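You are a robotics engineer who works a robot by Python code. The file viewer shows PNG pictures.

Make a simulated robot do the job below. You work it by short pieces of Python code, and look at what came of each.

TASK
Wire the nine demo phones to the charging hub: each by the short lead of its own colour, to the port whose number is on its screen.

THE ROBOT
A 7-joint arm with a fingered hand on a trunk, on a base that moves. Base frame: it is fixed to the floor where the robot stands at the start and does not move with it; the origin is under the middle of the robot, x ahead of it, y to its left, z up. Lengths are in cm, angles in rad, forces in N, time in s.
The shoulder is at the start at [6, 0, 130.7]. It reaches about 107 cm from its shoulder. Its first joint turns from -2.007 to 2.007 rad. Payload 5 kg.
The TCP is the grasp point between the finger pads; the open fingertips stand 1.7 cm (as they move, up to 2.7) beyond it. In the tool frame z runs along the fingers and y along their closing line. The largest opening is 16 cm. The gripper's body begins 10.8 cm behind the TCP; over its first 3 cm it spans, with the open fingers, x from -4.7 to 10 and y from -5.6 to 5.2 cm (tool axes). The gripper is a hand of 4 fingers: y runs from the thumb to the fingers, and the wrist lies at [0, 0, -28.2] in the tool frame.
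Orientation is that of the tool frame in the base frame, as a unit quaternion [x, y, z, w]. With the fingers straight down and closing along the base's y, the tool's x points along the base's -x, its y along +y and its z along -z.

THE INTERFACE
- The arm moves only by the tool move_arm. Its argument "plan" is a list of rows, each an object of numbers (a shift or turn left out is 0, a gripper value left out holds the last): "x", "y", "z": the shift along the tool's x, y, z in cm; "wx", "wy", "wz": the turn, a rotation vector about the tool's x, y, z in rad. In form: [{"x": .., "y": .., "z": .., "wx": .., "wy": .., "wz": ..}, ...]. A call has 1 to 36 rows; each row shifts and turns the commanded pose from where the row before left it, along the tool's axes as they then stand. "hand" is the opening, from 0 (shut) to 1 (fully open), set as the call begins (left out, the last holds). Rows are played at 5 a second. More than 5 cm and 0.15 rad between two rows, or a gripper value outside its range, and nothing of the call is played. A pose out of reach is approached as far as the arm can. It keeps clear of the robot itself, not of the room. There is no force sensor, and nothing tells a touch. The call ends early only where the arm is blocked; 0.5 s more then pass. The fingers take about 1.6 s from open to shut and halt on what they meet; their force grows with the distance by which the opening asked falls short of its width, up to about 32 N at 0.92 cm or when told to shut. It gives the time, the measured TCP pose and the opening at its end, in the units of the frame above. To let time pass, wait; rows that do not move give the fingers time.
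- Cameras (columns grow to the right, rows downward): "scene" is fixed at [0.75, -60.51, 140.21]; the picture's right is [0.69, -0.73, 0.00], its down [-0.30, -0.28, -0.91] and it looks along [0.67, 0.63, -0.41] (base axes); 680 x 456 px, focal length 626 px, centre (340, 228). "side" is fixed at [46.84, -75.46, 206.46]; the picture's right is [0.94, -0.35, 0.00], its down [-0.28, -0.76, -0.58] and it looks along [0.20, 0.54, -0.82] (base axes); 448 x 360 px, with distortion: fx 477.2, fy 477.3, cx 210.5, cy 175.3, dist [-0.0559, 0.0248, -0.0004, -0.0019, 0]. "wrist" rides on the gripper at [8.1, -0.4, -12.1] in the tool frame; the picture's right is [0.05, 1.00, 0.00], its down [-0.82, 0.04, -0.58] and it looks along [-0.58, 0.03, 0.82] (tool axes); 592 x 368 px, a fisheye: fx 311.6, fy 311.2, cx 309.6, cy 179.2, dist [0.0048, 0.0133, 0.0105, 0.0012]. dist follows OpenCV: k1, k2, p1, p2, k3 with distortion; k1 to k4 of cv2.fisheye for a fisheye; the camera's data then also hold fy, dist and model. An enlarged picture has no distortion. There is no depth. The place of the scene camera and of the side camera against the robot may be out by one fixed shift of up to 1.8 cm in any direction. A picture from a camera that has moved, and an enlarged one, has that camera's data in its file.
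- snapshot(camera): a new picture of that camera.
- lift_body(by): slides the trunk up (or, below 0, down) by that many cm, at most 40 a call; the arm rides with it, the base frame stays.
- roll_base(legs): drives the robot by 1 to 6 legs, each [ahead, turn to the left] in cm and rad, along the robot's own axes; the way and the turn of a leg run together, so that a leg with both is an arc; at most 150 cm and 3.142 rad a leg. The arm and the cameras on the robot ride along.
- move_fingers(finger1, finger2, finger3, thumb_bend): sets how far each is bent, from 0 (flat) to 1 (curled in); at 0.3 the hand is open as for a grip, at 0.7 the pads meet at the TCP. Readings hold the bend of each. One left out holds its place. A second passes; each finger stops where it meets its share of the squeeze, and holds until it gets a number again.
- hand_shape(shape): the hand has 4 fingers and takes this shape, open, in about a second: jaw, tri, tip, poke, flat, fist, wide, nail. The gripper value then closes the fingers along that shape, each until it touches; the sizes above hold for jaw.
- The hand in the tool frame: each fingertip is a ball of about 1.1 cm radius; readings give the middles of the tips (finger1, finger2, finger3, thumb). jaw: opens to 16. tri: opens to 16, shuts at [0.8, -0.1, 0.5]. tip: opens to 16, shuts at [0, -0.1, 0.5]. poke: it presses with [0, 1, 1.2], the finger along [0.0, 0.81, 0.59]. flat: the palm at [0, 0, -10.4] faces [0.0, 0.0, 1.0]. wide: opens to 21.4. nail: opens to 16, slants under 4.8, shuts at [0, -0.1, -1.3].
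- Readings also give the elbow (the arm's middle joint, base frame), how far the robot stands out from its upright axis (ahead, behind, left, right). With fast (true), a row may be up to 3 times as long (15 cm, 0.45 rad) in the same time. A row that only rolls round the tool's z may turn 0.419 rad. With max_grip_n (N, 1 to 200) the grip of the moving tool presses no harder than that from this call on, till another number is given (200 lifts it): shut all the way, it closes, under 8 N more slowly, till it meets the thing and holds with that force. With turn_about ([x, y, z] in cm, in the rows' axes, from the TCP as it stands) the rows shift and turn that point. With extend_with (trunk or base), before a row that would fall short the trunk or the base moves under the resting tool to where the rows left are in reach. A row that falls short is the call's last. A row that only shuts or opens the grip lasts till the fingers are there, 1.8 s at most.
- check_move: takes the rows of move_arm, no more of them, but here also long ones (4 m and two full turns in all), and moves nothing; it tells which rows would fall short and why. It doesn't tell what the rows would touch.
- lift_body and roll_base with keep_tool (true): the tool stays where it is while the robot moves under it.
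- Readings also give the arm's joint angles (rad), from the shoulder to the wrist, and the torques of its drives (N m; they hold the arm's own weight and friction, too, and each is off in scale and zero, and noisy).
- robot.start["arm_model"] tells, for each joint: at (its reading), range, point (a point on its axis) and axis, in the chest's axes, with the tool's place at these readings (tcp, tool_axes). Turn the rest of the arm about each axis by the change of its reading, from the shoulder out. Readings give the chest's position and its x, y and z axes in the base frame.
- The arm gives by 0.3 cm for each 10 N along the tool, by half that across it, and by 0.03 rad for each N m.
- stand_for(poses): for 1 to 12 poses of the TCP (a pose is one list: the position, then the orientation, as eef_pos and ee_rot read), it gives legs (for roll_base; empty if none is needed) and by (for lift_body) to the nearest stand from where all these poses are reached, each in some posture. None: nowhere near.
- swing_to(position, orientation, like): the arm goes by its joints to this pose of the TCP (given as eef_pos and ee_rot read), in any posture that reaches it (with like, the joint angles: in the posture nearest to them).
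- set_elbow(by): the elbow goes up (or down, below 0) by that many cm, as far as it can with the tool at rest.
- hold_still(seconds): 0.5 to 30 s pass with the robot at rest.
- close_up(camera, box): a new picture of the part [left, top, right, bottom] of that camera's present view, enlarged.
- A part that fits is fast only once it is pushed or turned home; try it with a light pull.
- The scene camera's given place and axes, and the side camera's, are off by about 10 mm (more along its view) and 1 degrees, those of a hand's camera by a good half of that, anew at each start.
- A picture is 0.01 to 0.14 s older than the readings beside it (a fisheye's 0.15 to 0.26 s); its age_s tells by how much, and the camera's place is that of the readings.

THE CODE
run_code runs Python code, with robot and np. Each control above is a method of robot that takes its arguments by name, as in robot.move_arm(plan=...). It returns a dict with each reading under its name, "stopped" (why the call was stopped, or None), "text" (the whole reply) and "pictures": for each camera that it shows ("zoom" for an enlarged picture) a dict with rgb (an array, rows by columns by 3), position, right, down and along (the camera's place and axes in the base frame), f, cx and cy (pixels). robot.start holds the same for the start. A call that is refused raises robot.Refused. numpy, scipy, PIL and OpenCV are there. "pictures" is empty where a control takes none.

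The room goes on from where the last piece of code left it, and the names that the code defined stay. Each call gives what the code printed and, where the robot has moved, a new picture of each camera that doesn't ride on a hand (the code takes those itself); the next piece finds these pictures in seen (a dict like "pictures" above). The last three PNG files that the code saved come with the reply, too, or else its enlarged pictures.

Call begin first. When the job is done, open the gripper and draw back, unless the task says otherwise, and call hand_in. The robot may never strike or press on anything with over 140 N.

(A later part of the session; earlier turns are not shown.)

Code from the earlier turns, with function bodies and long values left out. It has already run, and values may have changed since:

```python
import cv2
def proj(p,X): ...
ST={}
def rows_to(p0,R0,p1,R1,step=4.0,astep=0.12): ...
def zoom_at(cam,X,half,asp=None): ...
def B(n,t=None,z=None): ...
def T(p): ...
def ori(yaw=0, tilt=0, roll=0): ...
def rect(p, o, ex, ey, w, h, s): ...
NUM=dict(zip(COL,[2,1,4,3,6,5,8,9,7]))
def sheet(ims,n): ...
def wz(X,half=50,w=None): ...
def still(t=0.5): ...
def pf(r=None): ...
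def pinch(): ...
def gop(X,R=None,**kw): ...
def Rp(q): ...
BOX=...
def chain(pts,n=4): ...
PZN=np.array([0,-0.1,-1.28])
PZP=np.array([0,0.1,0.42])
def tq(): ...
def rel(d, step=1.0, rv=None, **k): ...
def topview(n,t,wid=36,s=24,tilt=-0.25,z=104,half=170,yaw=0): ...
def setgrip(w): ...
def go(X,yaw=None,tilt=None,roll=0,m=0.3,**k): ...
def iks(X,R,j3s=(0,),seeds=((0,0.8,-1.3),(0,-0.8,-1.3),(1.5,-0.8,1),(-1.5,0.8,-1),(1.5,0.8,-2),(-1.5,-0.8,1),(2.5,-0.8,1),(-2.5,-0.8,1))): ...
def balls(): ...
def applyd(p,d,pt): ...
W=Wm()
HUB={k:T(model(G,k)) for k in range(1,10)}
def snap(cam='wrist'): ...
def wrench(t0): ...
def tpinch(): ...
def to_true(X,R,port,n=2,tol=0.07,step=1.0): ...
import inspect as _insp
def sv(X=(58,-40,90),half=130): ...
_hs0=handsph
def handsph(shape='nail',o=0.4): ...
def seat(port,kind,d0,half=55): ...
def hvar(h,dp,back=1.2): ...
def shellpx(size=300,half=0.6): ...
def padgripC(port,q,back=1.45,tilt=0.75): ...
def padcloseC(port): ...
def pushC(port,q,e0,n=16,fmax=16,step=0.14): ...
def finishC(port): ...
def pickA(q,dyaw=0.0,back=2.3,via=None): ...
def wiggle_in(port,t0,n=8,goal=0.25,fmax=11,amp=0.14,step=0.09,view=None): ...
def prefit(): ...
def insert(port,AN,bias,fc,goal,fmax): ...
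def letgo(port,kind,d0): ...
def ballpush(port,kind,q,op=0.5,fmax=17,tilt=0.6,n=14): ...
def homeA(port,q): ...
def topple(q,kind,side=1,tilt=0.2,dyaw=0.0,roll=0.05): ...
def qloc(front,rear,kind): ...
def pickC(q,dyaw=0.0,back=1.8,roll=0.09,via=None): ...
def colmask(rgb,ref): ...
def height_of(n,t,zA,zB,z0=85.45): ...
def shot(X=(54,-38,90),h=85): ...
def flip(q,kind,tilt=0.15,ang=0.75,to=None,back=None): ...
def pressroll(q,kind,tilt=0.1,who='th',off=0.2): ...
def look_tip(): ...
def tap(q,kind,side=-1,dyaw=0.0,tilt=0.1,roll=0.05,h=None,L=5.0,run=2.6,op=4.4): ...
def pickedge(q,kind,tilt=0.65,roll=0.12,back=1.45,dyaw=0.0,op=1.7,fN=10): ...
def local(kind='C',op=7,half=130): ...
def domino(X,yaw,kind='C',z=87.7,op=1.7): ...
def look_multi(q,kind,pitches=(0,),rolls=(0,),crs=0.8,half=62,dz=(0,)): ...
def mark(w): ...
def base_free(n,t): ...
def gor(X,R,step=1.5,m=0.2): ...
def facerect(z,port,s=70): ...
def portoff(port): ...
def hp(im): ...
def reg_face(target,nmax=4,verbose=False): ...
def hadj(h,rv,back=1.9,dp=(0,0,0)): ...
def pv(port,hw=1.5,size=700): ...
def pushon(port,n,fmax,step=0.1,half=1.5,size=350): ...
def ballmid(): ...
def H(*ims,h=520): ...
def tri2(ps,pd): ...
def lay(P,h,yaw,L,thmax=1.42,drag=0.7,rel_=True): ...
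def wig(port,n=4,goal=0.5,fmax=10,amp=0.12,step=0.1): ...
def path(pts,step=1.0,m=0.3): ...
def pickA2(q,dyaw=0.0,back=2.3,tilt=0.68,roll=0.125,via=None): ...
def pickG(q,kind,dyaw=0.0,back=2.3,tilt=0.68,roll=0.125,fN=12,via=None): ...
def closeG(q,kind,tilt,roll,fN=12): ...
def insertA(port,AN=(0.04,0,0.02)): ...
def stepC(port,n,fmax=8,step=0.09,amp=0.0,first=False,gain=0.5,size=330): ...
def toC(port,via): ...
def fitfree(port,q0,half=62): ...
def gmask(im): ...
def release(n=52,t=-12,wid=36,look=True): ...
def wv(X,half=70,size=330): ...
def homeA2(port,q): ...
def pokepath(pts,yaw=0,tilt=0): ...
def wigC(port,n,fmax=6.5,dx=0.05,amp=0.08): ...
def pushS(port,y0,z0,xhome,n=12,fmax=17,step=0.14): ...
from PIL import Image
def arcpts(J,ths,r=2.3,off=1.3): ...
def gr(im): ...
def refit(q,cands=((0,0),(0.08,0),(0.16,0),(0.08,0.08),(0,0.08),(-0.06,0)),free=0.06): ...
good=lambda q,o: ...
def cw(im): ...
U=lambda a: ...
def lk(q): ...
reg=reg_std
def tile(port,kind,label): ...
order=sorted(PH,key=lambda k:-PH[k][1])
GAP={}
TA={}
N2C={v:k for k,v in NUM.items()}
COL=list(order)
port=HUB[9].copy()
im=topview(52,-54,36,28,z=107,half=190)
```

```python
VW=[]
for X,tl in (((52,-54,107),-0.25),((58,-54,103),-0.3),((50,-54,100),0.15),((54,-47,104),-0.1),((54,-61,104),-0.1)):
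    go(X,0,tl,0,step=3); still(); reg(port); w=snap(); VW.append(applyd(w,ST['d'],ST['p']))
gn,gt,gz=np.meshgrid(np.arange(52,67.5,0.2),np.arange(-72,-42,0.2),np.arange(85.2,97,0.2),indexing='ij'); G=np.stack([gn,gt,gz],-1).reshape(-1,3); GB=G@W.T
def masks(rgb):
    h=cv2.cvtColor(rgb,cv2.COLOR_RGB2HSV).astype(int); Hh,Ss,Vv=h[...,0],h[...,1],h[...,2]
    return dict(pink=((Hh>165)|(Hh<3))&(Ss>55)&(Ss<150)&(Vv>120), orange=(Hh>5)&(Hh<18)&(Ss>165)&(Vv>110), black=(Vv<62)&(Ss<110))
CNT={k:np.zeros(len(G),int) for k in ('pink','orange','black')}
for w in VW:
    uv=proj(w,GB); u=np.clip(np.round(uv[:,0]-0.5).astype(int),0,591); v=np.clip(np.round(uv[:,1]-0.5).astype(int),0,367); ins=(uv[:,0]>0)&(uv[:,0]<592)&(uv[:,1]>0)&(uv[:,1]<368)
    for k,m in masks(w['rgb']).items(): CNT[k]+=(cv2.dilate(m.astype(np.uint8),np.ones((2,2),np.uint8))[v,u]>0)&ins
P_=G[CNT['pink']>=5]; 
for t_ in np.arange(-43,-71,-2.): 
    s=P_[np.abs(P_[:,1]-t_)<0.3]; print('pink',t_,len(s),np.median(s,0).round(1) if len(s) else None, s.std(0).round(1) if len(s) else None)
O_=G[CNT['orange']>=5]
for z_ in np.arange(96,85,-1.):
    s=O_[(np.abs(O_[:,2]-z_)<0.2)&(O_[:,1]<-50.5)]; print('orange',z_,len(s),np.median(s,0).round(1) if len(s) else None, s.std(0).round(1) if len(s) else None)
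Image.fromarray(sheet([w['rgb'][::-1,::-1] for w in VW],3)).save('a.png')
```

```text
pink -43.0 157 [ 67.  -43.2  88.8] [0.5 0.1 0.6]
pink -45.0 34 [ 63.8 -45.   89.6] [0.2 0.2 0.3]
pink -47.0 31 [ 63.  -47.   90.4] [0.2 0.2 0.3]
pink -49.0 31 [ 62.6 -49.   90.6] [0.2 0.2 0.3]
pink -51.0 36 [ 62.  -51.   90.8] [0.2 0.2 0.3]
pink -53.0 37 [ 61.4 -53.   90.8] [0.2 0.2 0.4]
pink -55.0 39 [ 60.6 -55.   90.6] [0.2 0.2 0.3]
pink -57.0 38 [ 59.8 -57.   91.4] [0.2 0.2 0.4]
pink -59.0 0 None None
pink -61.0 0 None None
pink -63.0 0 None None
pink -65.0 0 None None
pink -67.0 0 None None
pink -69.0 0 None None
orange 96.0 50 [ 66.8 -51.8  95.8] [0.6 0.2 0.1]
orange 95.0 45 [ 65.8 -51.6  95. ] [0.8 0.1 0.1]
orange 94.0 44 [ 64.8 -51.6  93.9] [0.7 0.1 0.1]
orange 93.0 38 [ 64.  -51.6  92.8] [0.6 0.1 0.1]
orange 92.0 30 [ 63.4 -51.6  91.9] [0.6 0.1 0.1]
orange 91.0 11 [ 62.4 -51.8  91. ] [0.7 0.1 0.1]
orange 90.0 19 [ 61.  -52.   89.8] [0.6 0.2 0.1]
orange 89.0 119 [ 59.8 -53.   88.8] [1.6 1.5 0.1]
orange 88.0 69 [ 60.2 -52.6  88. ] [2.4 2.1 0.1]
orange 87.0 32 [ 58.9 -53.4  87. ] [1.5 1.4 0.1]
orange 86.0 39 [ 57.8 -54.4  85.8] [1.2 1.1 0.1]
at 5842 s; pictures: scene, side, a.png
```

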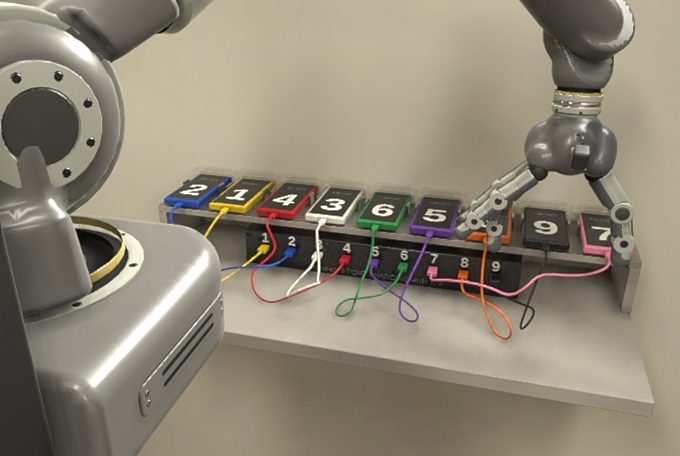

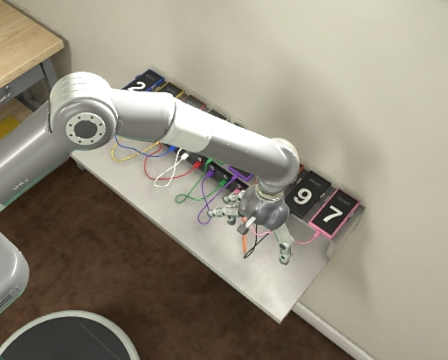

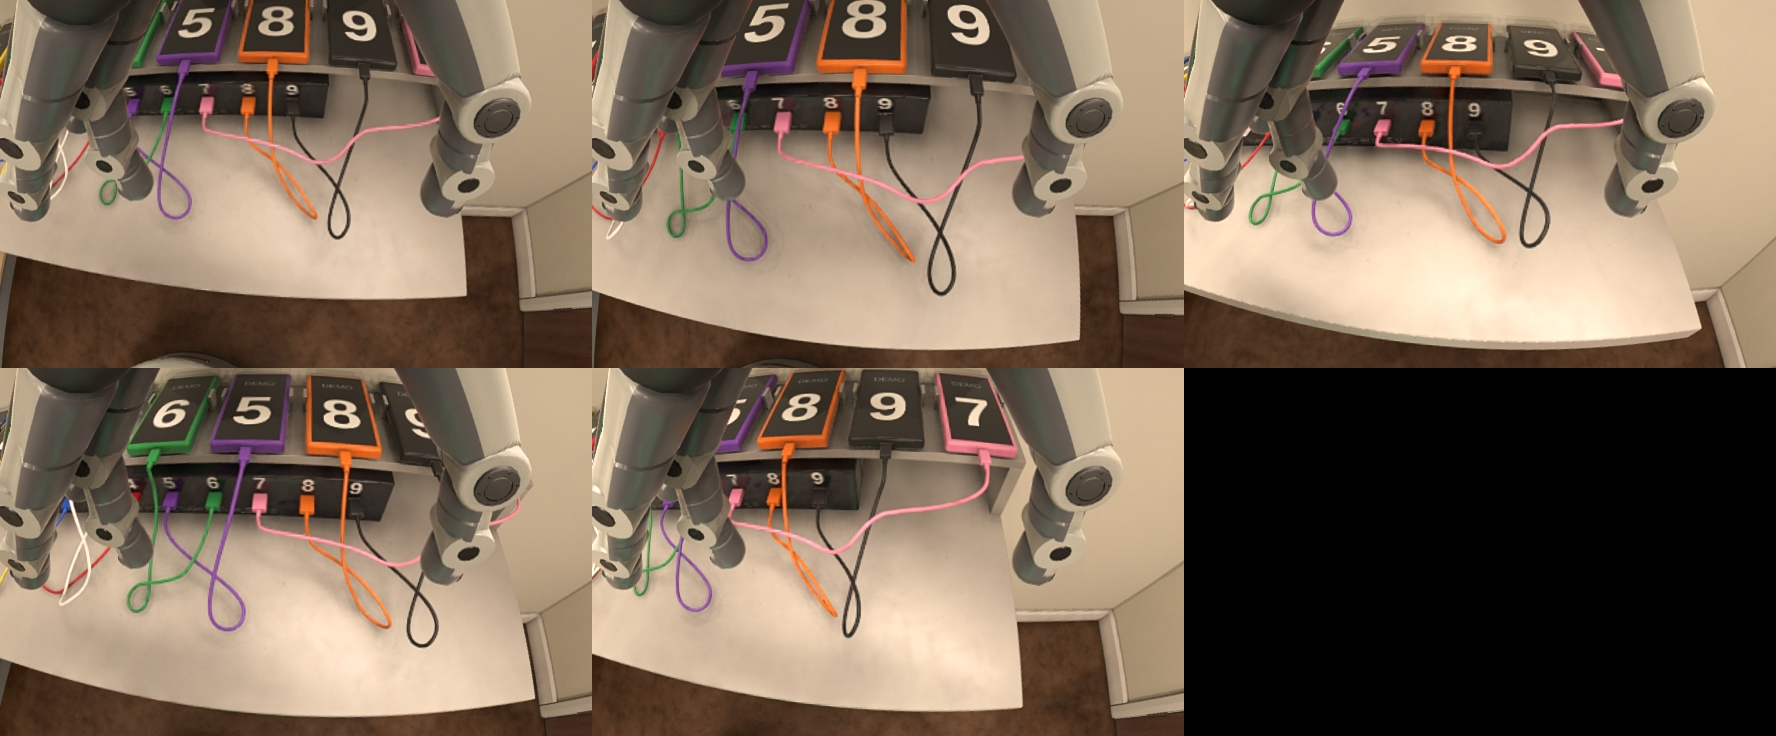

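```python
def poly(p,ds=0.3):
    p=np.array(p,float); return np.vstack([np.linspace(a,b,max(2,int(np.linalg.norm(b-a)/ds))) for a,b in zip(p[:-1],p[1:])])
CAB=dict(pink=poly([(66.3,-43.3,88.9),(64.5,-43.8,89.2),(63.8,-45,89.6),(63,-47,90.4),(62.6,-49,90.6),(62,-51,90.8),(61.4,-53,90.8),(60.6,-55,90.6),(59.8,-57,91.4),(60.3,-59,92.6),(61.5,-61,93.6),(62.3,-64,94.3),(63.5,-68,95),(66.5,-70.5,95.66)]),
 orC=poly([(66.6,-51.7,95.66),(65.8,-51.6,95),(64.8,-51.6,93.9),(64,-51.6,92.8),(63.4,-51.6,91.9),(62.4,-51.8,91),(61,-52,89.8),(56,-56,86)]),
 bkC=poly([(66.6,-61.1,95.66),(65,-61,95.2),(63,-60.6,93.8),(61.3,-60.2,92.3),(59,-59.5,90),(55,-58.5,86)]),
 orA=poly([(66.3,-48.5,88.9),(64,-48.7,88.4),(62.5,-50.5,88),(60,-53.5,88)]),
 puC=poly([(66.6,-42.3,95.66),(64,-42.3,94.5),(60,-42,91),(56,-42,87)]))
SP=np.vstack([np.array(s) for s in handsph('poke').values()]); print(PZP,len(SP))
BL=np.array([v[0] for k,v in BOX.items() if k!='A9'],float); BH=np.array([v[1] for k,v in BOX.items() if k!='A9'],float); BN=[k for k in BOX if k!='A9']
def ev(X,R,S=SP,pz=None):
    pz=PZP if pz is None else pz; c=T(B(X)-R@pz+S[:,:3]@R.T); r=S[:,3]
    dd=np.maximum(BL[:,None]-c,c-BH[:,None]); d=np.where((dd>0).any(2),np.linalg.norm(np.maximum(dd,0),axis=2),dd.max(2))-r; db=d.min(1)
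    out=dict(box=db.min(),bn=BN[db.argmin()])
    for k,p in CAB.items(): out[k]=(np.linalg.norm(c[:,None]-p,axis=2)-r[:,None]).min()-0.18
    return out
res=[]
for side in (1,-1):
    X=np.array([66.05,-53.8+1.4*side,89.0])
    for yw in np.arange(-3.1,3.2,0.2):
        for tl in np.arange(-0.9,1.01,0.15):
            for rl in np.arange(-0.9,1.01,0.15):
                R=ori(yw,tl,rl); o=ev(X,R)
                sc=min(o['box']-0.2,o['pink'],o['orC']+0.6,o['bkC']+0.6,o['puC']+0.6); res.append((sc,side,round(yw,2),round(tl,2),round(rl,2),{k:(round(float(v),2) if k!='bn' else v) for k,v in o.items()}))
res.sort(key=lambda r:-r[0])
for sd in (1,-1):
    for r in [r for r in res if r[1]==sd][:10]: print(round(r[0],2),*r[1:])
Image.fromarray(TA[9]).save('a.png')
```

```text
[0.   0.1  0.42] 76
0.36 1 -1.5 0.6 0.9 {'box': 0.56, 'bn': 'Corange', 'pink': 0.43, 'orC': 0.15, 'bkC': 6.44, 'orA': -0.97, 'puC': 1.32}
0.34 1 2.7 -0.15 0.0 {'box': 0.54, 'bn': 'A8', 'pink': 0.64, 'orC': 0.28, 'bkC': 0.3, 'orA': 1.18, 'puC': 4.36}
0.3 1 -1.3 0.75 0.9 {'box': 1.0, 'bn': 'Corange', 'pink': 0.3, 'orC': -0.04, 'bkC': 6.54, 'orA': -1.16, 'puC': 0.93}
0.21 1 -2.5 -0.9 0.75 {'box': 0.83, 'bn': 'Corange', 'pink': 0.4, 'orC': -0.39, 'bkC': -0.03, 'orA': -0.93, 'puC': 7.08}
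0.15 1 2.5 -0.3 0.0 {'box': 0.49, 'bn': 'A8', 'pink': 0.15, 'orC': -0.27, 'bkC': 1.71, 'orA': 1.17, 'puC': 3.87}
0.14 1 -2.5 -0.9 0.9 {'box': 1.32, 'bn': 'Corange', 'pink': 0.14, 'orC': -0.11, 'bkC': 0.9, 'orA': -1.41, 'puC': 6.33}
0.13 1 -1.5 0.75 0.9 {'box': 0.33, 'bn': 'phones', 'pink': 0.59, 'orC': -0.19, 'bkC': 7.22, 'orA': -1.13, 'puC': 0.15}
0.13 1 2.9 -0.3 0.0 {'box': 0.42, 'bn': 'A8', 'pink': 0.13, 'orC': 0.41, 'bkC': 0.49, 'orA': 1.03, 'puC': 4.07}
0.1 1 -2.3 -0.6 0.9 {'box': 0.43, 'bn': 'Corange', 'pink': 0.48, 'orC': -0.5, 'bkC': 2.02, 'orA': -0.99, 'puC': 5.2}
0.09 1 0.1 0.15 0.0 {'box': 0.31, 'bn': 'phones', 'pink': 0.72, 'orC': -0.51, 'bkC': 2.88, 'orA': 2.39, 'puC': 1.48}
0.45 -1 2.7 -0.3 0.3 {'box': 0.65, 'bn': 'Corange', 'pink': 0.71, 'orC': 0.8, 'bkC': 1.06, 'orA': 2.12, 'puC': 4.01}
0.41 -1 2.9 -0.3 0.3 {'box': 0.61, 'bn': 'Cblack', 'pink': 0.64, 'orC': 0.29, 'bkC': 1.02, 'orA': 2.09, 'puC': 4.38}
0.3 -1 -0.5 0.3 0.9 {'box': 1.19, 'bn': 'phones', 'pink': 0.3, 'orC': 1.16, 'bkC': -0.28, 'orA': 3.22, 'puC': 9.58}
0.28 -1 2.9 -0.3 0.45 {'box': 0.48, 'bn': 'phones', 'pink': 0.73, 'orC': 0.94, 'bkC': 2.23, 'orA': 1.3, 'puC': 2.92}
0.25 -1 -0.5 0.15 0.9 {'box': 0.45, 'bn': 'phones', 'pink': 0.25, 'orC': 1.63, 'bkC': 0.39, 'orA': 3.85, 'puC': 10.25}
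0.21 -1 2.7 -0.3 0.45 {'box': 0.41, 'bn': 'phones', 'pink': 0.71, 'orC': 0.57, 'bkC': 2.18, 'orA': 1.38, 'puC': 2.13}
0.2 -1 3.1 -0.3 0.3 {'box': 0.41, 'bn': 'phones', 'pink': 0.45, 'orC': -0.4, 'bkC': 0.83, 'orA': 2.23, 'puC': 4.92}
0.19 -1 2.9 -0.9 -0.45 {'box': 1.2, 'bn': 'table', 'pink': 0.42, 'orC': -0.38, 'bkC': -0.41, 'orA': 0.65, 'puC': 8.23}
0.17 -1 2.9 -0.75 -0.6 {'box': 1.09, 'bn': 'table', 'pink': 0.17, 'orC': 0.44, 'bkC': -0.01, 'orA': 1.22, 'puC': 9.4}
0.16 -1 3.1 -0.3 0.45 {'box': 0.36, 'bn': 'phones', 'pink': 0.72, 'orC': 0.19, 'bkC': 1.74, 'orA': 1.52, 'puC': 3.5}
at 5842 s; pictures: a.png
```

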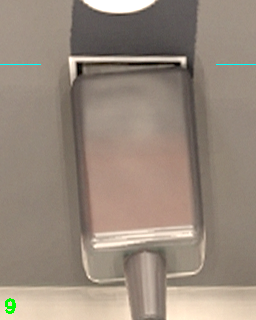

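```python
go([54,-55,106],0,0,0,step=3); setgrip(16); pf(); TH=np.array(ST['r']['fingertips'][3]); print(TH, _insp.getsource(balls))
SO={'th':chain([(0,-9.25,0.4,1.35),(0,-9.1,-2.0,1.45),(0,-7.7,-5.95,1.8),(0,-4.3,-10.1,1.6)]),'f2':chain([(0,9.0,0.6,1.15),(0,9.0,-1.9,1.25),(0,7.7,-6.3,1.4),(0,4.3,-10.1,1.3)])}
S0=_hs0('nail',0.4); SO.update({k:S0[k] for k in ('f1','f3','palm','cam')}); SOA=np.vstack([np.array(s) for s in SO.values()]); PTH=np.array([0,-9.25,0.4])
CAB['bkA']=poly([(66.1,-53.9,88.9),(64.5,-54.1,88.6),(63,-55,88.2),(60,-58,87.8)])
for tl in (0.25,0.35,0.45):
  for rl in (0.5,0.6,0.7):
    R=ori(0,tl,rl); os_=[ev(np.array(X),R,SOA,PTH) for X in poly([(63,-56,101),(64.6,-55.8,92),(65.2,-55.5,89.1),(66.2,-55.3,89.0)],0.5)]
    print(tl,rl,{k:round(float(min(o[k] for o in os_)),2) for k in os_[0] if k!='bn'},min(os_,key=lambda o:o['box'])['bn'])
R=ori(0,0.35,0.6); X=np.array([65.2,-55.5,89.1]); X1=np.array([60,-56,103.])
rows=rows_to(ST['p'],ST['R'],B(X1)-R@PTH,R,5,0.14)+rows_to(B(X1)-R@PTH,R,B(X)-R@PTH,R,5,0.14); print(len(rows),robot.check_move(plan=rows)['text'][:600])
Image.fromarray(TA[9]).save('a.png')
```

```text
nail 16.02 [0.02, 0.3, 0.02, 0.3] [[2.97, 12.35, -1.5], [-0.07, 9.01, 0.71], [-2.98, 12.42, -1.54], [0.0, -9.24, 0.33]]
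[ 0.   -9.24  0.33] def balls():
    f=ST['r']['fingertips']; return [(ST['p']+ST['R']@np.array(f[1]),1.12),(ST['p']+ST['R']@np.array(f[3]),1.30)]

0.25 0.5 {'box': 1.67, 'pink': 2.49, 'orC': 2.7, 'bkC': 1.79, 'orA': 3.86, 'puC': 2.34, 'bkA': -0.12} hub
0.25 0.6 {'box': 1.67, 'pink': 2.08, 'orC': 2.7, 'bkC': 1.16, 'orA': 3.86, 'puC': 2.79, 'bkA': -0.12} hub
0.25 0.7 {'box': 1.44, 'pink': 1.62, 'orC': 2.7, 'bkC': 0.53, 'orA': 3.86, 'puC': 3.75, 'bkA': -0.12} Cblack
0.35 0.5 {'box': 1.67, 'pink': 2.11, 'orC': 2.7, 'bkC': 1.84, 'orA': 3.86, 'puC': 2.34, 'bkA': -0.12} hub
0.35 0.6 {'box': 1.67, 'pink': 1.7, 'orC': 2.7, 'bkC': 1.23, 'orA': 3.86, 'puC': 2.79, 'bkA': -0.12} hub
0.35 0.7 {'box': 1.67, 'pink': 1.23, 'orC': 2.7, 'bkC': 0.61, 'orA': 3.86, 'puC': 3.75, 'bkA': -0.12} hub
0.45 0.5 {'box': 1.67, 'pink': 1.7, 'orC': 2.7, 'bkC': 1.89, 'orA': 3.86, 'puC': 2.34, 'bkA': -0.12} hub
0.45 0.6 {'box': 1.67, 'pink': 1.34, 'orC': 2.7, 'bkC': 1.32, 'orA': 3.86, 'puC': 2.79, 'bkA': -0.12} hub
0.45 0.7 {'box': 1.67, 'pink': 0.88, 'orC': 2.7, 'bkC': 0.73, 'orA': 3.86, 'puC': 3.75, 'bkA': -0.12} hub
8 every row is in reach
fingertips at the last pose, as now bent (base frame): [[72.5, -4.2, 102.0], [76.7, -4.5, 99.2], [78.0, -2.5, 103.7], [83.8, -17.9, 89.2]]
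at 5844 s; pictures: scene, side, a.png
```

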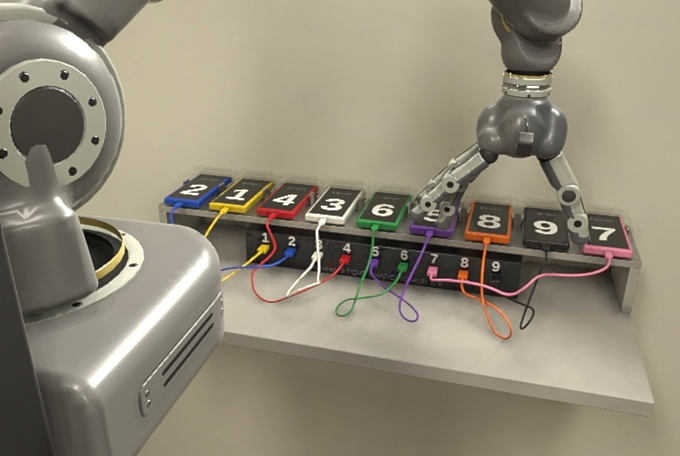

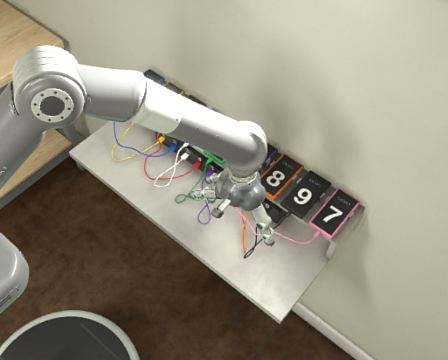

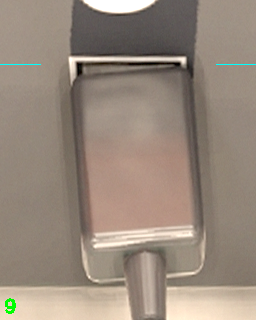

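```python
PZ=PTH.copy(); R=ori(0,0.35,0.55)
gop([58,-57,104],R,step=2.0); gop([63,-56,100],R,step=1.5); gop([64.4,-55.8,92.5],R,step=1.0); still(); print(pinch(),ST['r']['joint angles'])
reg(port,verbose=True); print((tpinch()-port).round(2)); q,o=seat(port,'A',0.72,half=45)
Image.fromarray(H(o['im'],zoom_at('scene',B([64,-54,91]),60)['rgb'],sv([64,-54,91],30),h=480)).save('a.png')
```

```text
[ 64.572 -55.731  92.594] [0.81, 1.08, 0.271, 1.316, 0.274, 1.011, -2.775]
reg [('d', 9), ('d', 8), ('d', 7), ('d', 6)] d [ 0.063 -0.07  -0.083] [-0.111 -0.001  0.007] rms 0.007006437916232077
[-4.59 -2.14  3.69]
gap to face 0.01 (in 0.89) ang [0.09 0.13 0.06] fit 69/74
at 5850 s; pictures: scene, side, a.png
```

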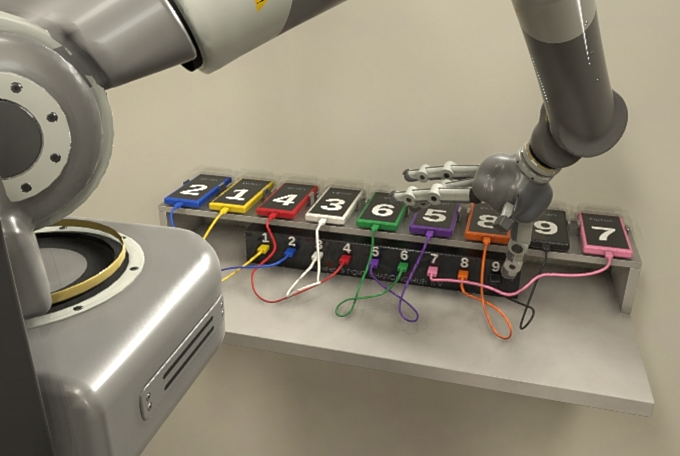

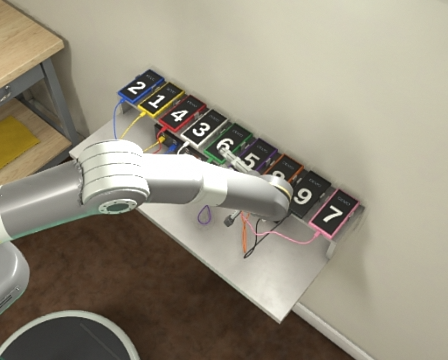

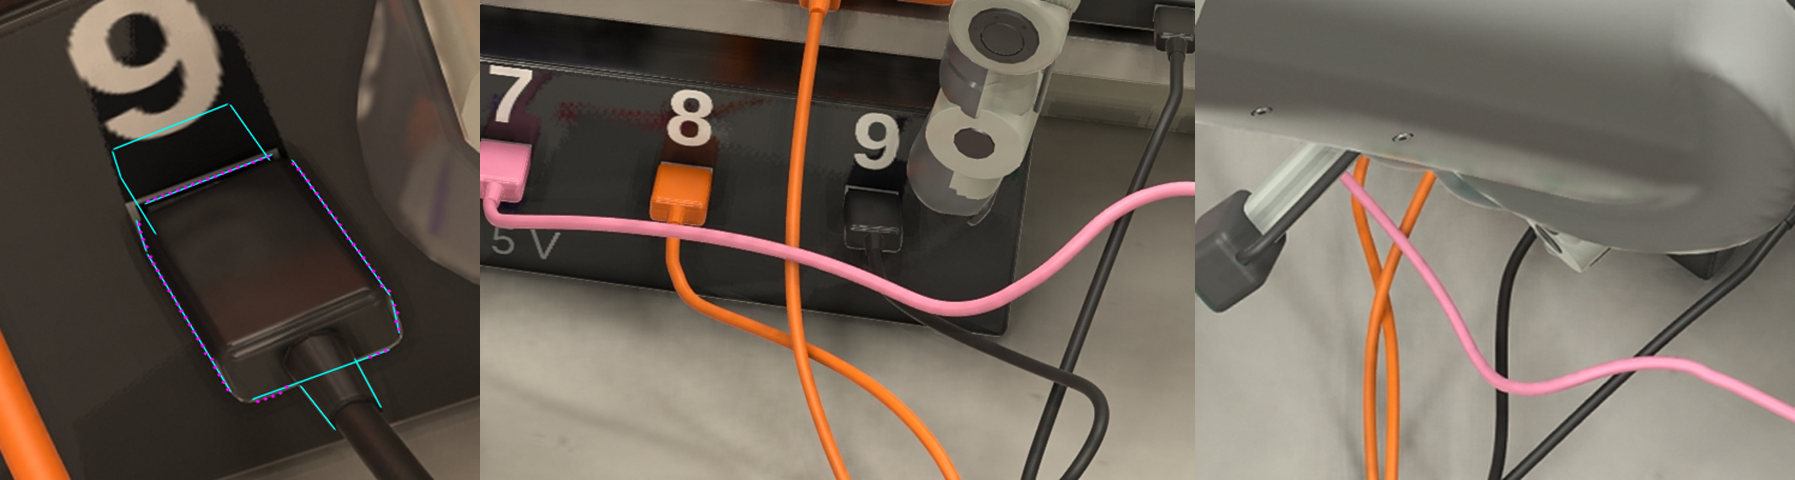

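```python
def bview(size=340,half=2.0):
    z=applyd(wz(port+[-1.2,0,0],45),ST['d'],ST['p']); im=rect(z,port+[-1.2,-0.3,0.3],[0,-1,0],[-1,0,0],2*half,2*half,size/2/half).astype(float)
    return (np.clip(im/np.percentile(im,99),0,1)**0.6*255).astype(np.uint8)
ims=[bview()]
to_true(port+[-4.2,-1.9,1.2],R,port,n=1,step=0.7); to_true(port+[-4.0,-1.72,-0.2],R,port,n=2,step=0.4); print((tpinch()-port).round(2),ST['nobs'],ST['rms']); ims.append(bview())
rel([0.1,0,0]); still(); ST['t0']=t0=tq(); f=np.zeros(6)
for i in range(16):
    dy=-0.04 if f[1]<-4.5 else 0
    rel([0.13,dy,0]); still(); f=wrench(t0); reg(port); tp=np.array(ST['r']['fingertips'][3]); e=T(ST['pt']+ST['Rtrue']@tp)-port; print(f[:3].round(1),e.round(2),tp.round(2),'%.3f'%ST['rms'])
    if i%3==2: ims.append(bview())
    if f[0]<-15 or abs(f[1])>9: break
ims.append(bview())
Image.fromarray(sheet(ims,4)).save('a.png')
```

```text
[-4.01 -1.65 -0.24] 3 0.0054791431434946195
[-0.2  0.5  0.4] [-3.81 -1.73 -0.1 ] [ 0.   -9.24  0.33] 0.005
[ 0.2  0.  -0.1] [-3.72 -1.71 -0.11] [ 0.   -9.24  0.33] 0.006
[-0.9  0.2  0.6] [-3.6  -1.7  -0.13] [ 0.   -9.24  0.33] 0.006
[ 0.3 -0.1 -0.1] [-3.49 -1.69 -0.16] [ 0.   -9.24  0.33] 0.005
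[ 0.4 -0.3 -0.6] [-3.35 -1.78 -0.17] [ 0.   -9.24  0.33] 0.005
[-0.6 -0.1 -0.4] [-3.31 -1.75 -0.08] [ 0.03 -9.21  0.32] 0.005
[-0.1 -1.1 -0.3] [-3.12 -1.75 -0.17] [ 0.03 -9.25  0.39] 0.008
[-1.9 -0.   0.5] [-2.99 -1.76 -0.16] [ 0.03 -9.25  0.39] 0.008
[ 0.4 -0.3 -0.9] [-2.86 -1.78 -0.27] [ 0.1  -9.31  0.43] 0.007
[ 0.5 -0.3 -0.4] [-2.76 -1.76 -0.27] [ 0.1  -9.31  0.43] 0.006
[ 0.2 -0.4 -0.5] [-2.59 -1.76 -0.28] [ 0.1  -9.31  0.43] 0.005
[ 0.1  0.1 -1.3] [-2.48 -1.76 -0.3 ] [ 0.1  -9.31  0.43] 0.006
[ 0.  -0.7 -1. ] [-2.39 -1.78 -0.23] [ 0.1  -9.31  0.43] 0.006
[-0.1 -0.1 -0.8] [-2.3  -1.78 -0.23] [ 0.1  -9.31  0.43] 0.006
[-1.4  0.7  0.1] [-2.17 -1.78 -0.27] [ 0.1  -9.31  0.43] 0.004
[-0.  -0.7 -1.1] [-1.98 -1.77 -0.17] [ 0.1  -9.31  0.43] 0.006
at 5871 s; pictures: scene, side, a.png
```

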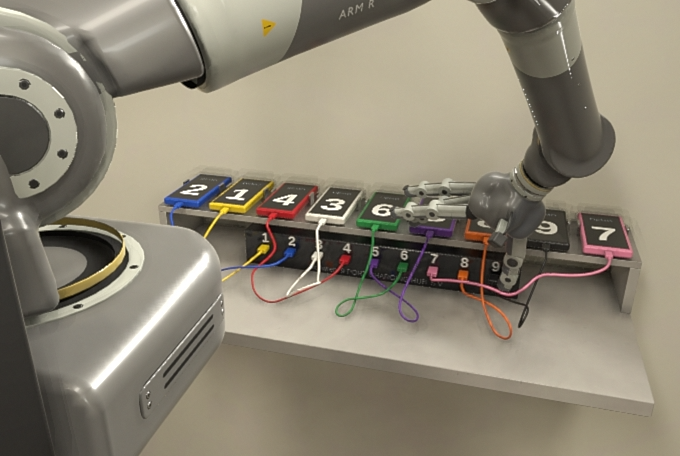

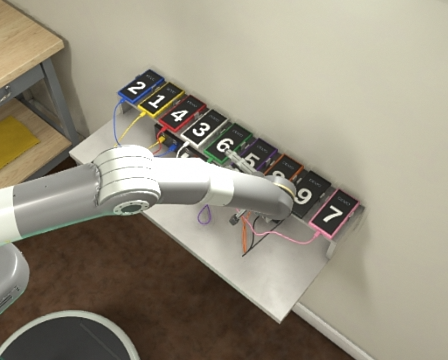

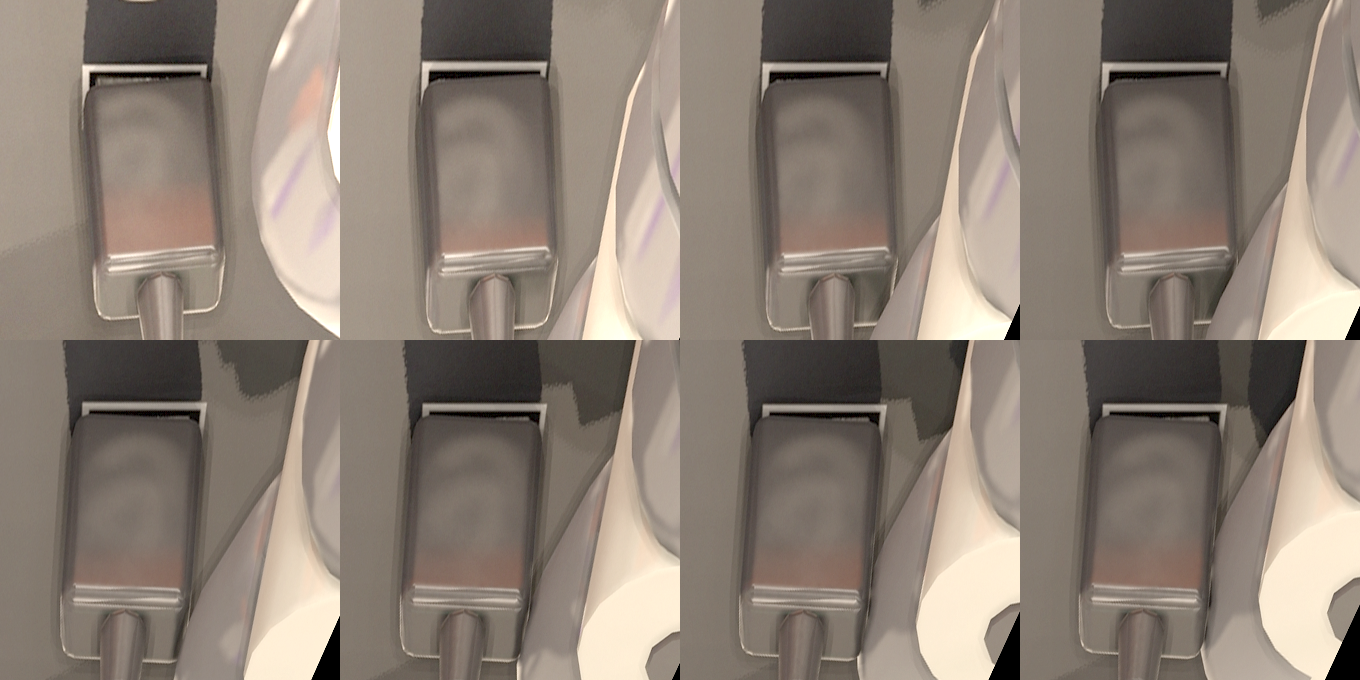

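```python
rel([0,-0.15,0]); rel([-2.1,0,0],0.4); still(); reg(port); ims=[bview()]
q,o=seat(port,'A',0.78,half=45); c=q[:3]-2.15*Rp(q)[:,0]-port; print(c.round(2))
to_true(port+[-4.0,-1.15,-0.22],R,port,n=2,tol=0.05,step=0.3); print((tpinch()-port).round(2)); ims.append(bview())
rel([0.1,0,0]); still(); ST['t0']=t0=tq(); f=np.zeros(6)
for i in range(14):
    e=tpinch()-port; dy=-0.04 if f[1]<-4.5 else (np.clip(-0.4*(e[1]+1.15),-.05,.05))
    rel([0.13,dy,0]); still(); f=wrench(t0); reg(port); tp=np.array(ST['r']['fingertips'][3]); e=T(ST['pt']+ST['Rtrue']@tp)-port; print(f[:3].round(1),e.round(2),tp.round(2),'%.3f'%ST['rms'])
    if i%3==2: ims.append(bview())
    if f[0]<-15 or abs(f[1])>9 or e[0]>-2.8: break
ims.append(bview())
Image.fromarray(sheet(ims,4)).save('a.png')
```

```text
gap to face 0.02 (in 0.88) ang [-0.1   0.09 -0.06] fit 73/74
[-2.15  0.18 -0.19]
[-4.01 -1.17 -0.22]
[-1.1  0.4  0.5] [-3.86 -1.2  -0.22] [ 0.1  -9.31  0.43] 0.006
[-0.7 -0.5  0.1] [-3.76 -1.19 -0.23] [ 0.1  -9.31  0.43] 0.005
[ 0.9 -0.9 -0.5] [-3.66 -1.18 -0.24] [ 0.1  -9.31  0.43] 0.006
[-2.  -1.2 -0.2] [-3.54 -1.16 -0.24] [ 0.1  -9.31  0.43] 0.006
[-3.5  1.5  1.9] [-3.48 -1.1  -0.24] [ 0.1  -9.31  0.43] 0.006
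[-2.7 -1.3 -0.7] [-3.44 -1.25 -0.2 ] [ 0.1  -9.31  0.43] 0.005
[-4.7 -1.6 -1.1] [-3.28 -1.13 -0.14] [-0.01 -9.29  0.45] 0.007
[-6.2 -1.8 -0.7] [-3.23 -1.23 -0.22] [-0.01 -9.29  0.45] 0.005
[-7.5 -2.1 -0.9] [-3.2  -1.19 -0.19] [-0.01 -9.29  0.45] 0.005
[-7.8 -2.6 -0.7] [-3.16 -1.26 -0.23] [-0.01 -9.29  0.45] 0.005
[-11.4  -0.8   1. ] [-3.13 -1.3  -0.21] [-0.01 -9.29  0.45] 0.006
[-11.1  -2.6  -0.7] [-3.07 -1.32 -0.11] [-0.01 -9.23  0.29] 0.006
[-10.9  -5.2  -2. ] [-2.99 -1.33 -0.22] [-0.03 -9.33  0.43] 0.006
[-15.4  -3.2  -0.1] [-3.01 -1.43 -0.22] [ 0.01 -9.34  0.43] 0.006
at 5892 s; pictures: scene, side, a.png
```

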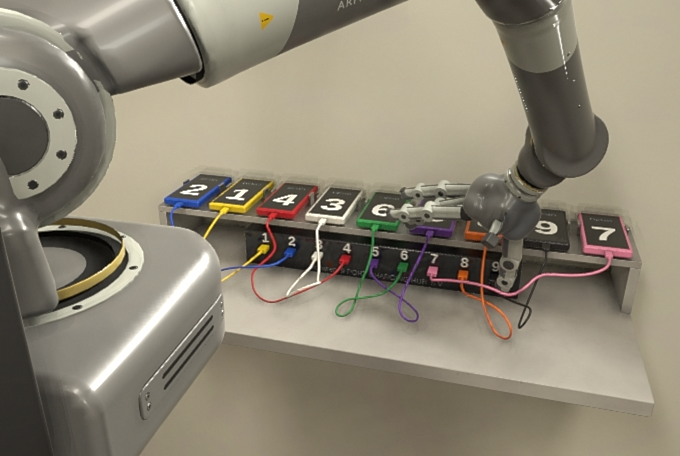

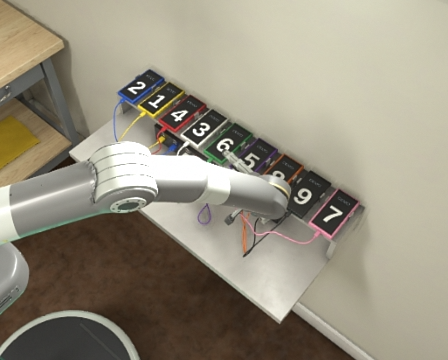

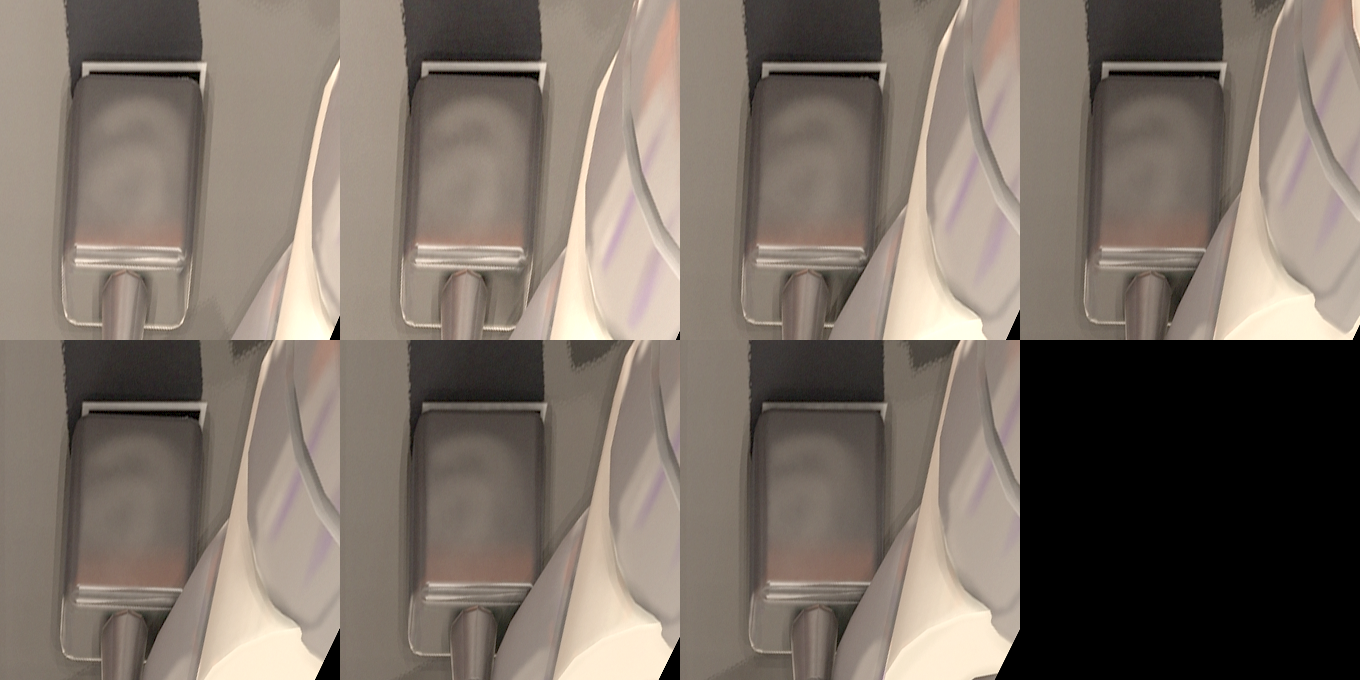

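```python
ims=[]
for i in range(4):
    rel([0.11,-0.07,0.02]); still(); f=wrench(t0); reg(port); tp=np.array(ST['r']['fingertips'][3]); e=T(ST['pt']+ST['Rtrue']@tp)-port; print(f[:3].round(1),e.round(2),tp.round(2),'%.3f'%ST['rms']); ims.append(bview())
    if f[0]<-19 or abs(f[1])>9 or e[0]>-2.8: break
rel([-0.8,0,0],0.25); rel([-0.9,-0.2,0],0.3); still(); reg(port); print(wrench(t0).round(1),(tpinch()-port).round(2)); ims.append(bview())
rel([0,-0.6,2.5],0.7); still(); q,o=seat(port,'A',0.88,half=45); ims.append(bview())
Image.fromarray(sheet(ims,3)).save('a.png')
```

```text
[-11.5  -4.8  -0.3] [-2.88 -1.5  -0.21] [ 0.01 -9.34  0.43] 0.006
[-4.1 -5.   0.1] [-2.08 -1.54 -0.01] [ 0.04 -9.18  0.47] 0.008
[-2.1  1.1  0.9 -0.3 -0.4 -0.2] [-3.62 -1.25 -0.13]
gap to face -0.02 (in 0.92) ang [-0.06  0.09  0.01] fit 56/65
at 5899 s; pictures: scene, side, a.png
```

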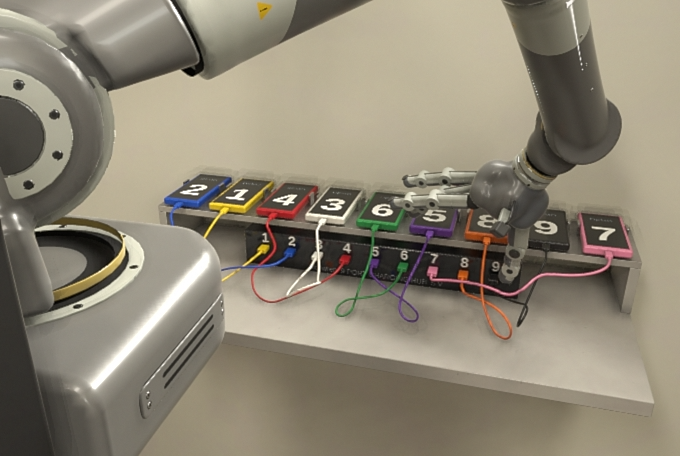

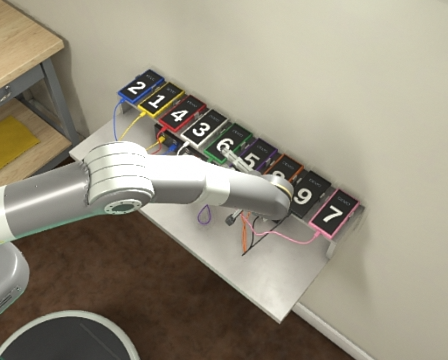

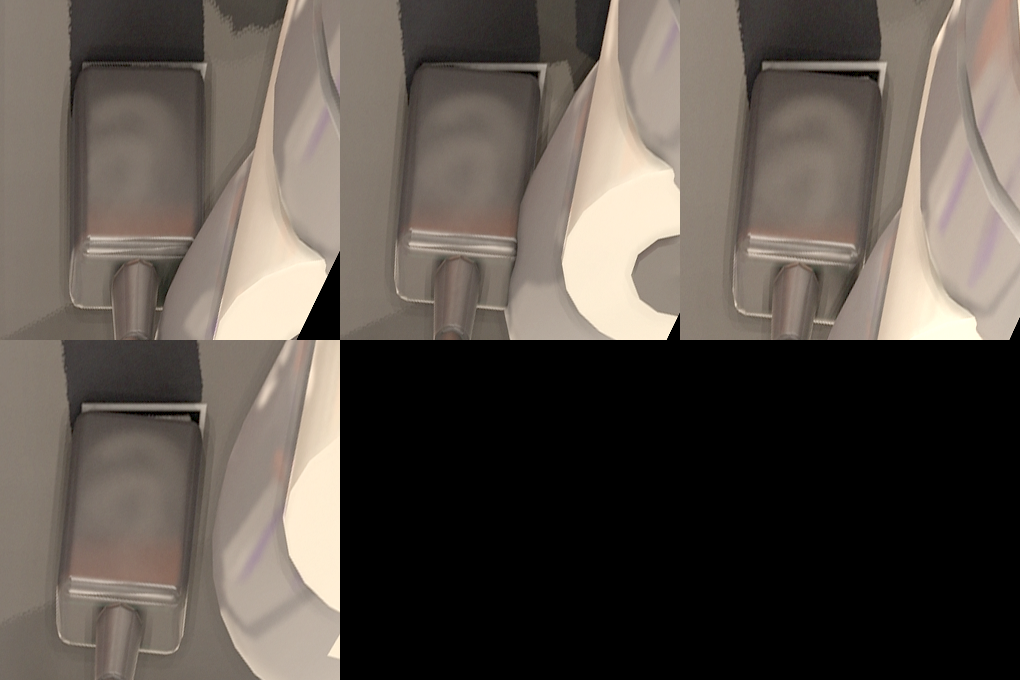

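```python
to_true(port+[-4.3,-1.4,1.0],R,port,n=1,step=0.6); to_true(port+[-3.95,-1.17,-0.15],R,port,n=3,tol=0.05,step=0.3); print((tpinch()-port).round(2)); ims=[bview()]
rel([0.1,0,0]); still(); ST['t0']=t0=tq()
def st(d):
    rel(d,0.2); still(); f=wrench(t0); reg(port); tp=np.array(ST['r']['fingertips'][3]); e=T(ST['pt']+ST['Rtrue']@tp)-port; print(f[:3].round(1),e.round(2),'%.3f'%ST['rms']); ims.append(bview()); return f,e
f,e=st([0.55,0,0])
f,e=st([0.55,0.06,0])
if f[0]>-13: f,e=st([0.35,0.05,0])
Image.fromarray(sheet(ims,4)).save('a.png')
```

```text
[-3.98 -1.21 -0.18]
[-2.2 -1.4 -0.2] [-3.37 -1.23 -0.11] 0.006
[-2.5 -3.2 -1.5] [-3.02 -1.31 -0.15] 0.007
[-5.2 -3.   0. ] [-2.62 -1.34 -0.03] 0.005
at 5910 s; pictures: scene, side, a.png
```

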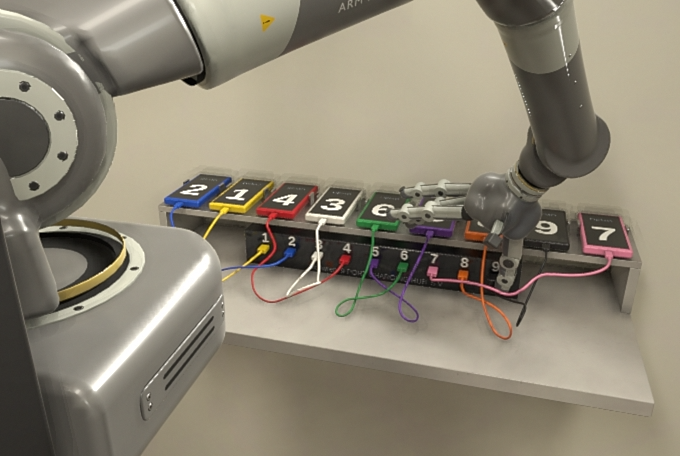

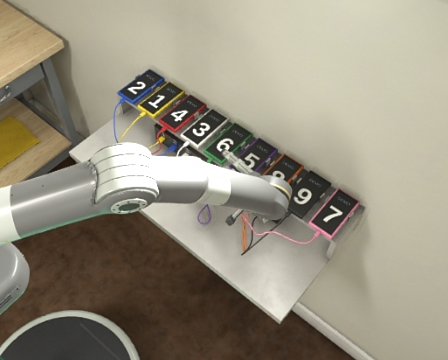

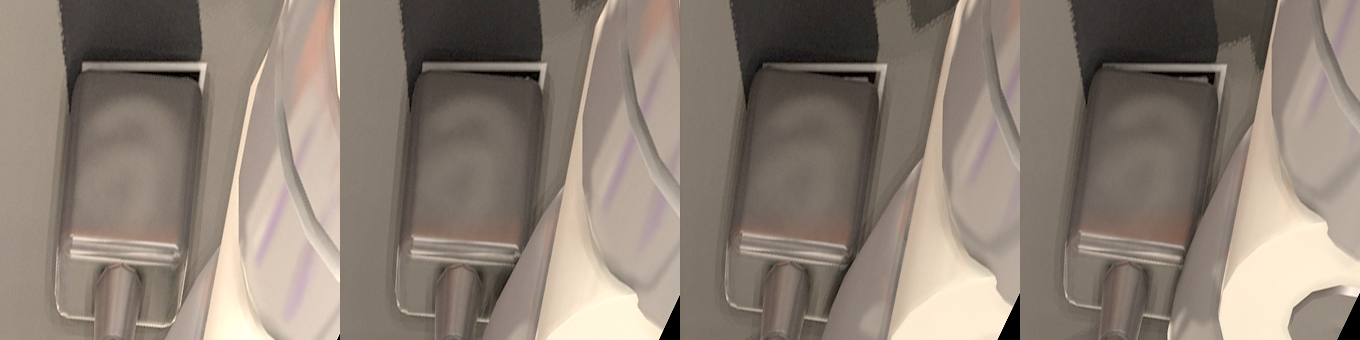

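```python
rel([0,-0.45,0],0.15); rel([-1.4,0,0],0.4); rel([-0.2,-0.3,3],0.8); still(); q,o=seat(port,'A',0.82,half=45); a=bview(); print((q[:3]-2.15*Rp(q)[:,0]-port).round(2),(q[:3]-2.95*Rp(q)[:,0]-port).round(2)); QB=q.copy()
gop([63,-56,100],R,step=1.2); gop([56,-60,107],R,step=2); PZ=PZN; ST['yaw']=0; go([50,-50,108],0,0,0,step=2.5)
SF={'th':SO['th'],'palm':SO['palm'],'cam':SO['cam']}
for nm,x in (('f1',3),('f2',0),('f3',-3)): SF[nm]=chain([(x,9.05,0.6,1.15),(x,9.0,-1.9,1.25),(x,7.7,-6.3,1.4),(x,4.3,-10.1,1.3)])
SFA=np.vstack([np.array(s) for s in SF.values()]); PF=np.array([-1.5,9.05,0.6])
for rl in (-0.5,-0.6,-0.7):
    Rf=ori(np.pi/2,0,rl)
    for nm,pts in (('in',[(63.5,-54.6,101),(64.8,-54.6,91)]),('push',[(64.8,-53.5,91),(65.0,-53.5,88.8),(66.3,-53.7,88.8)])):
        os_=[ev(np.array(X),Rf,SFA,PF) for X in poly(pts,0.4)]
        print(rl,nm,{k:round(float(min(o[k] for o in os_)),2) for k in os_[0] if k!='bn'},min(os_,key=lambda o:o['box'])['bn'])
print({k:(np.round(v[0],1),np.round(v[1],1)) for k,v in BOX.items() if k[0] not in 'AC'}); print(ST['r']['joint angles'])
Image.fromarray(a).save('a.png')
```

```text
gap to face 0.01 (in 0.89) ang [-0.06  0.04 -0.02] fit 63/64
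[-2.15  0.13 -0.09] [-2.95  0.18 -0.12]
-0.5 in {'box': 1.3, 'pink': 1.31, 'orC': 0.1, 'bkC': 0.13, 'orA': 3.23, 'puC': 9.35, 'bkA': 1.14} clips
-0.5 push {'box': -0.9, 'pink': 0.64, 'orC': -1.01, 'bkC': 1.09, 'orA': 1.6, 'puC': 8.2, 'bkA': -0.37} clips
-0.6 in {'box': 1.33, 'pink': 1.02, 'orC': 0.11, 'bkC': 0.08, 'orA': 3.23, 'puC': 9.37, 'bkA': 1.14} Corange
-0.6 push {'box': 0.64, 'pink': 0.42, 'orC': -1.04, 'bkC': 0.99, 'orA': 1.55, 'puC': 8.24, 'bkA': -0.37} clips
-0.7 in {'box': 1.33, 'pink': 0.73, 'orC': 0.1, 'bkC': 0.03, 'orA': 3.23, 'puC': 9.39, 'bkA': 1.14} Corange
-0.7 push {'box': 1.73, 'pink': 0.11, 'orC': -1.07, 'bkC': 0.88, 'orA': 1.5, 'puC': 8.28, 'bkA': -0.37} A8
{'hub': (array([ 69.2, -57.9,  80. ]), array([84. , -8. , 91.9])), 'shelf': (array([ 69.9, -75.9,  93.2]), array([84. ,  9.7, 94.4])), 'sideL': (array([69.9,  8.3, 80. ]), array([84. ,  9.7, 94. ])), 'sideR': (array([ 69.9, -75.9,  80. ]), array([ 84. , -74.3,  94. ])), 'phones': (array([ 69.2, -74.2,  95. ]), array([84. ,  8.4, 96.4])), 'clips': (array([ 73. , -74.9,  95. ]), array([84. ,  9.1, 97.3])), 'wall': (array([  83.5, -199.9,    0. ]), array([100. , 200.1, 300. ])), 'table': (array([ 47. , -75.7,  82. ]), array([84. ,  9.7, 85.1]))}
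[0.525, 0.602, 0.012, 1.761, -0.239, 0.904, -2.297]
at 5919 s; pictures: scene, side, a.png
```

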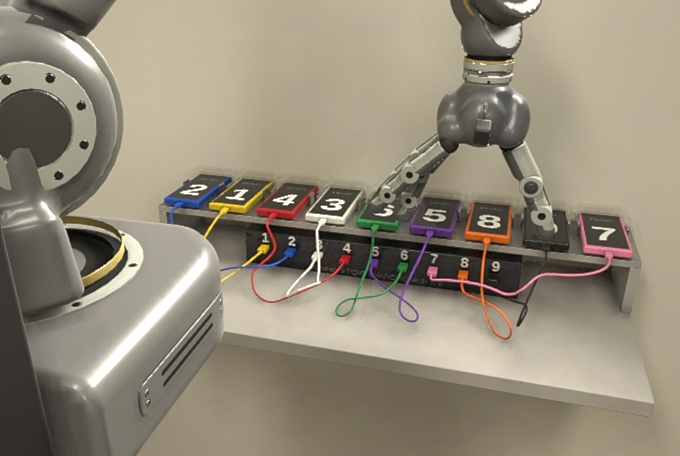

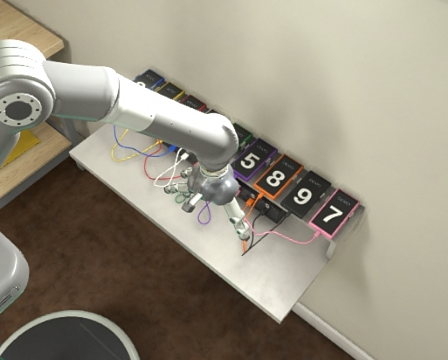

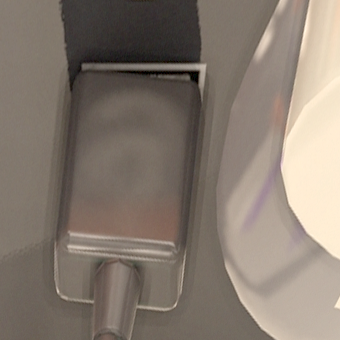

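```python
PZ=PF.copy(); Rf=ori(np.pi/2,0,-0.62)
for X in ((52,-54.6,108),(63.5,-54.6,101),(66,-53.7,88.8)):
    print(X); [print('  ',x.round(2)) for x in iks(np.array(X),Rf,(0,))]
PZ=PZN
# turn the long way round (clockwise) at height, in the present wrist branch
p0,R0=ST['p'],ST['R']; rows=[]; X0=pinch()
for y in np.linspace(0,-3*np.pi/2,9)[1:]:
    R1=ori(y,0,0); p1=B(X0)-R1@PZN; rows+=rows_to(p0,R0,p1,R1,20,0.6); p0,R0=p1,R1
for X in ((48,-54.6,105),(63.5,-54.6,101),(66,-53.7,88.8)):
    p1=B(np.array(X))-Rf@PF; rows+=rows_to(p0,R0,p1,Rf,20,0.6); p0,R0=p1,Rf
print(len(rows),robot.check_move(plan=rows)['text'][:700])
Image.fromarray(a).save('a.png')
```

```text
(52, -54.6, 108)
   [ 0.68  0.52  0.    1.86 -2.02 -0.5  -1.38]
   [0.68 0.52 0.   1.86 0.87 0.5  1.51]
(63.5, -54.6, 101)
   [ 0.57  0.82  0.    1.52 -2.13 -0.46 -1.19]
   [0.57 0.82 0.   1.52 0.78 0.46 1.72]
(66, -53.7, 88.8)
   [ 0.54  1.08  0.    1.38 -1.88 -0.36 -1.49]
   [0.54 1.08 0.   1.38 1.08 0.36 1.47]
12 every row is in reach
fingertips at the last pose, as now bent (base frame): [[82.1, -22.0, 88.5], [84.3, -17.4, 88.7], [79.3, -16.7, 88.5], [97.3, -10.4, 99.5]]
at 5919 s; pictures: scene, side, a.png
```

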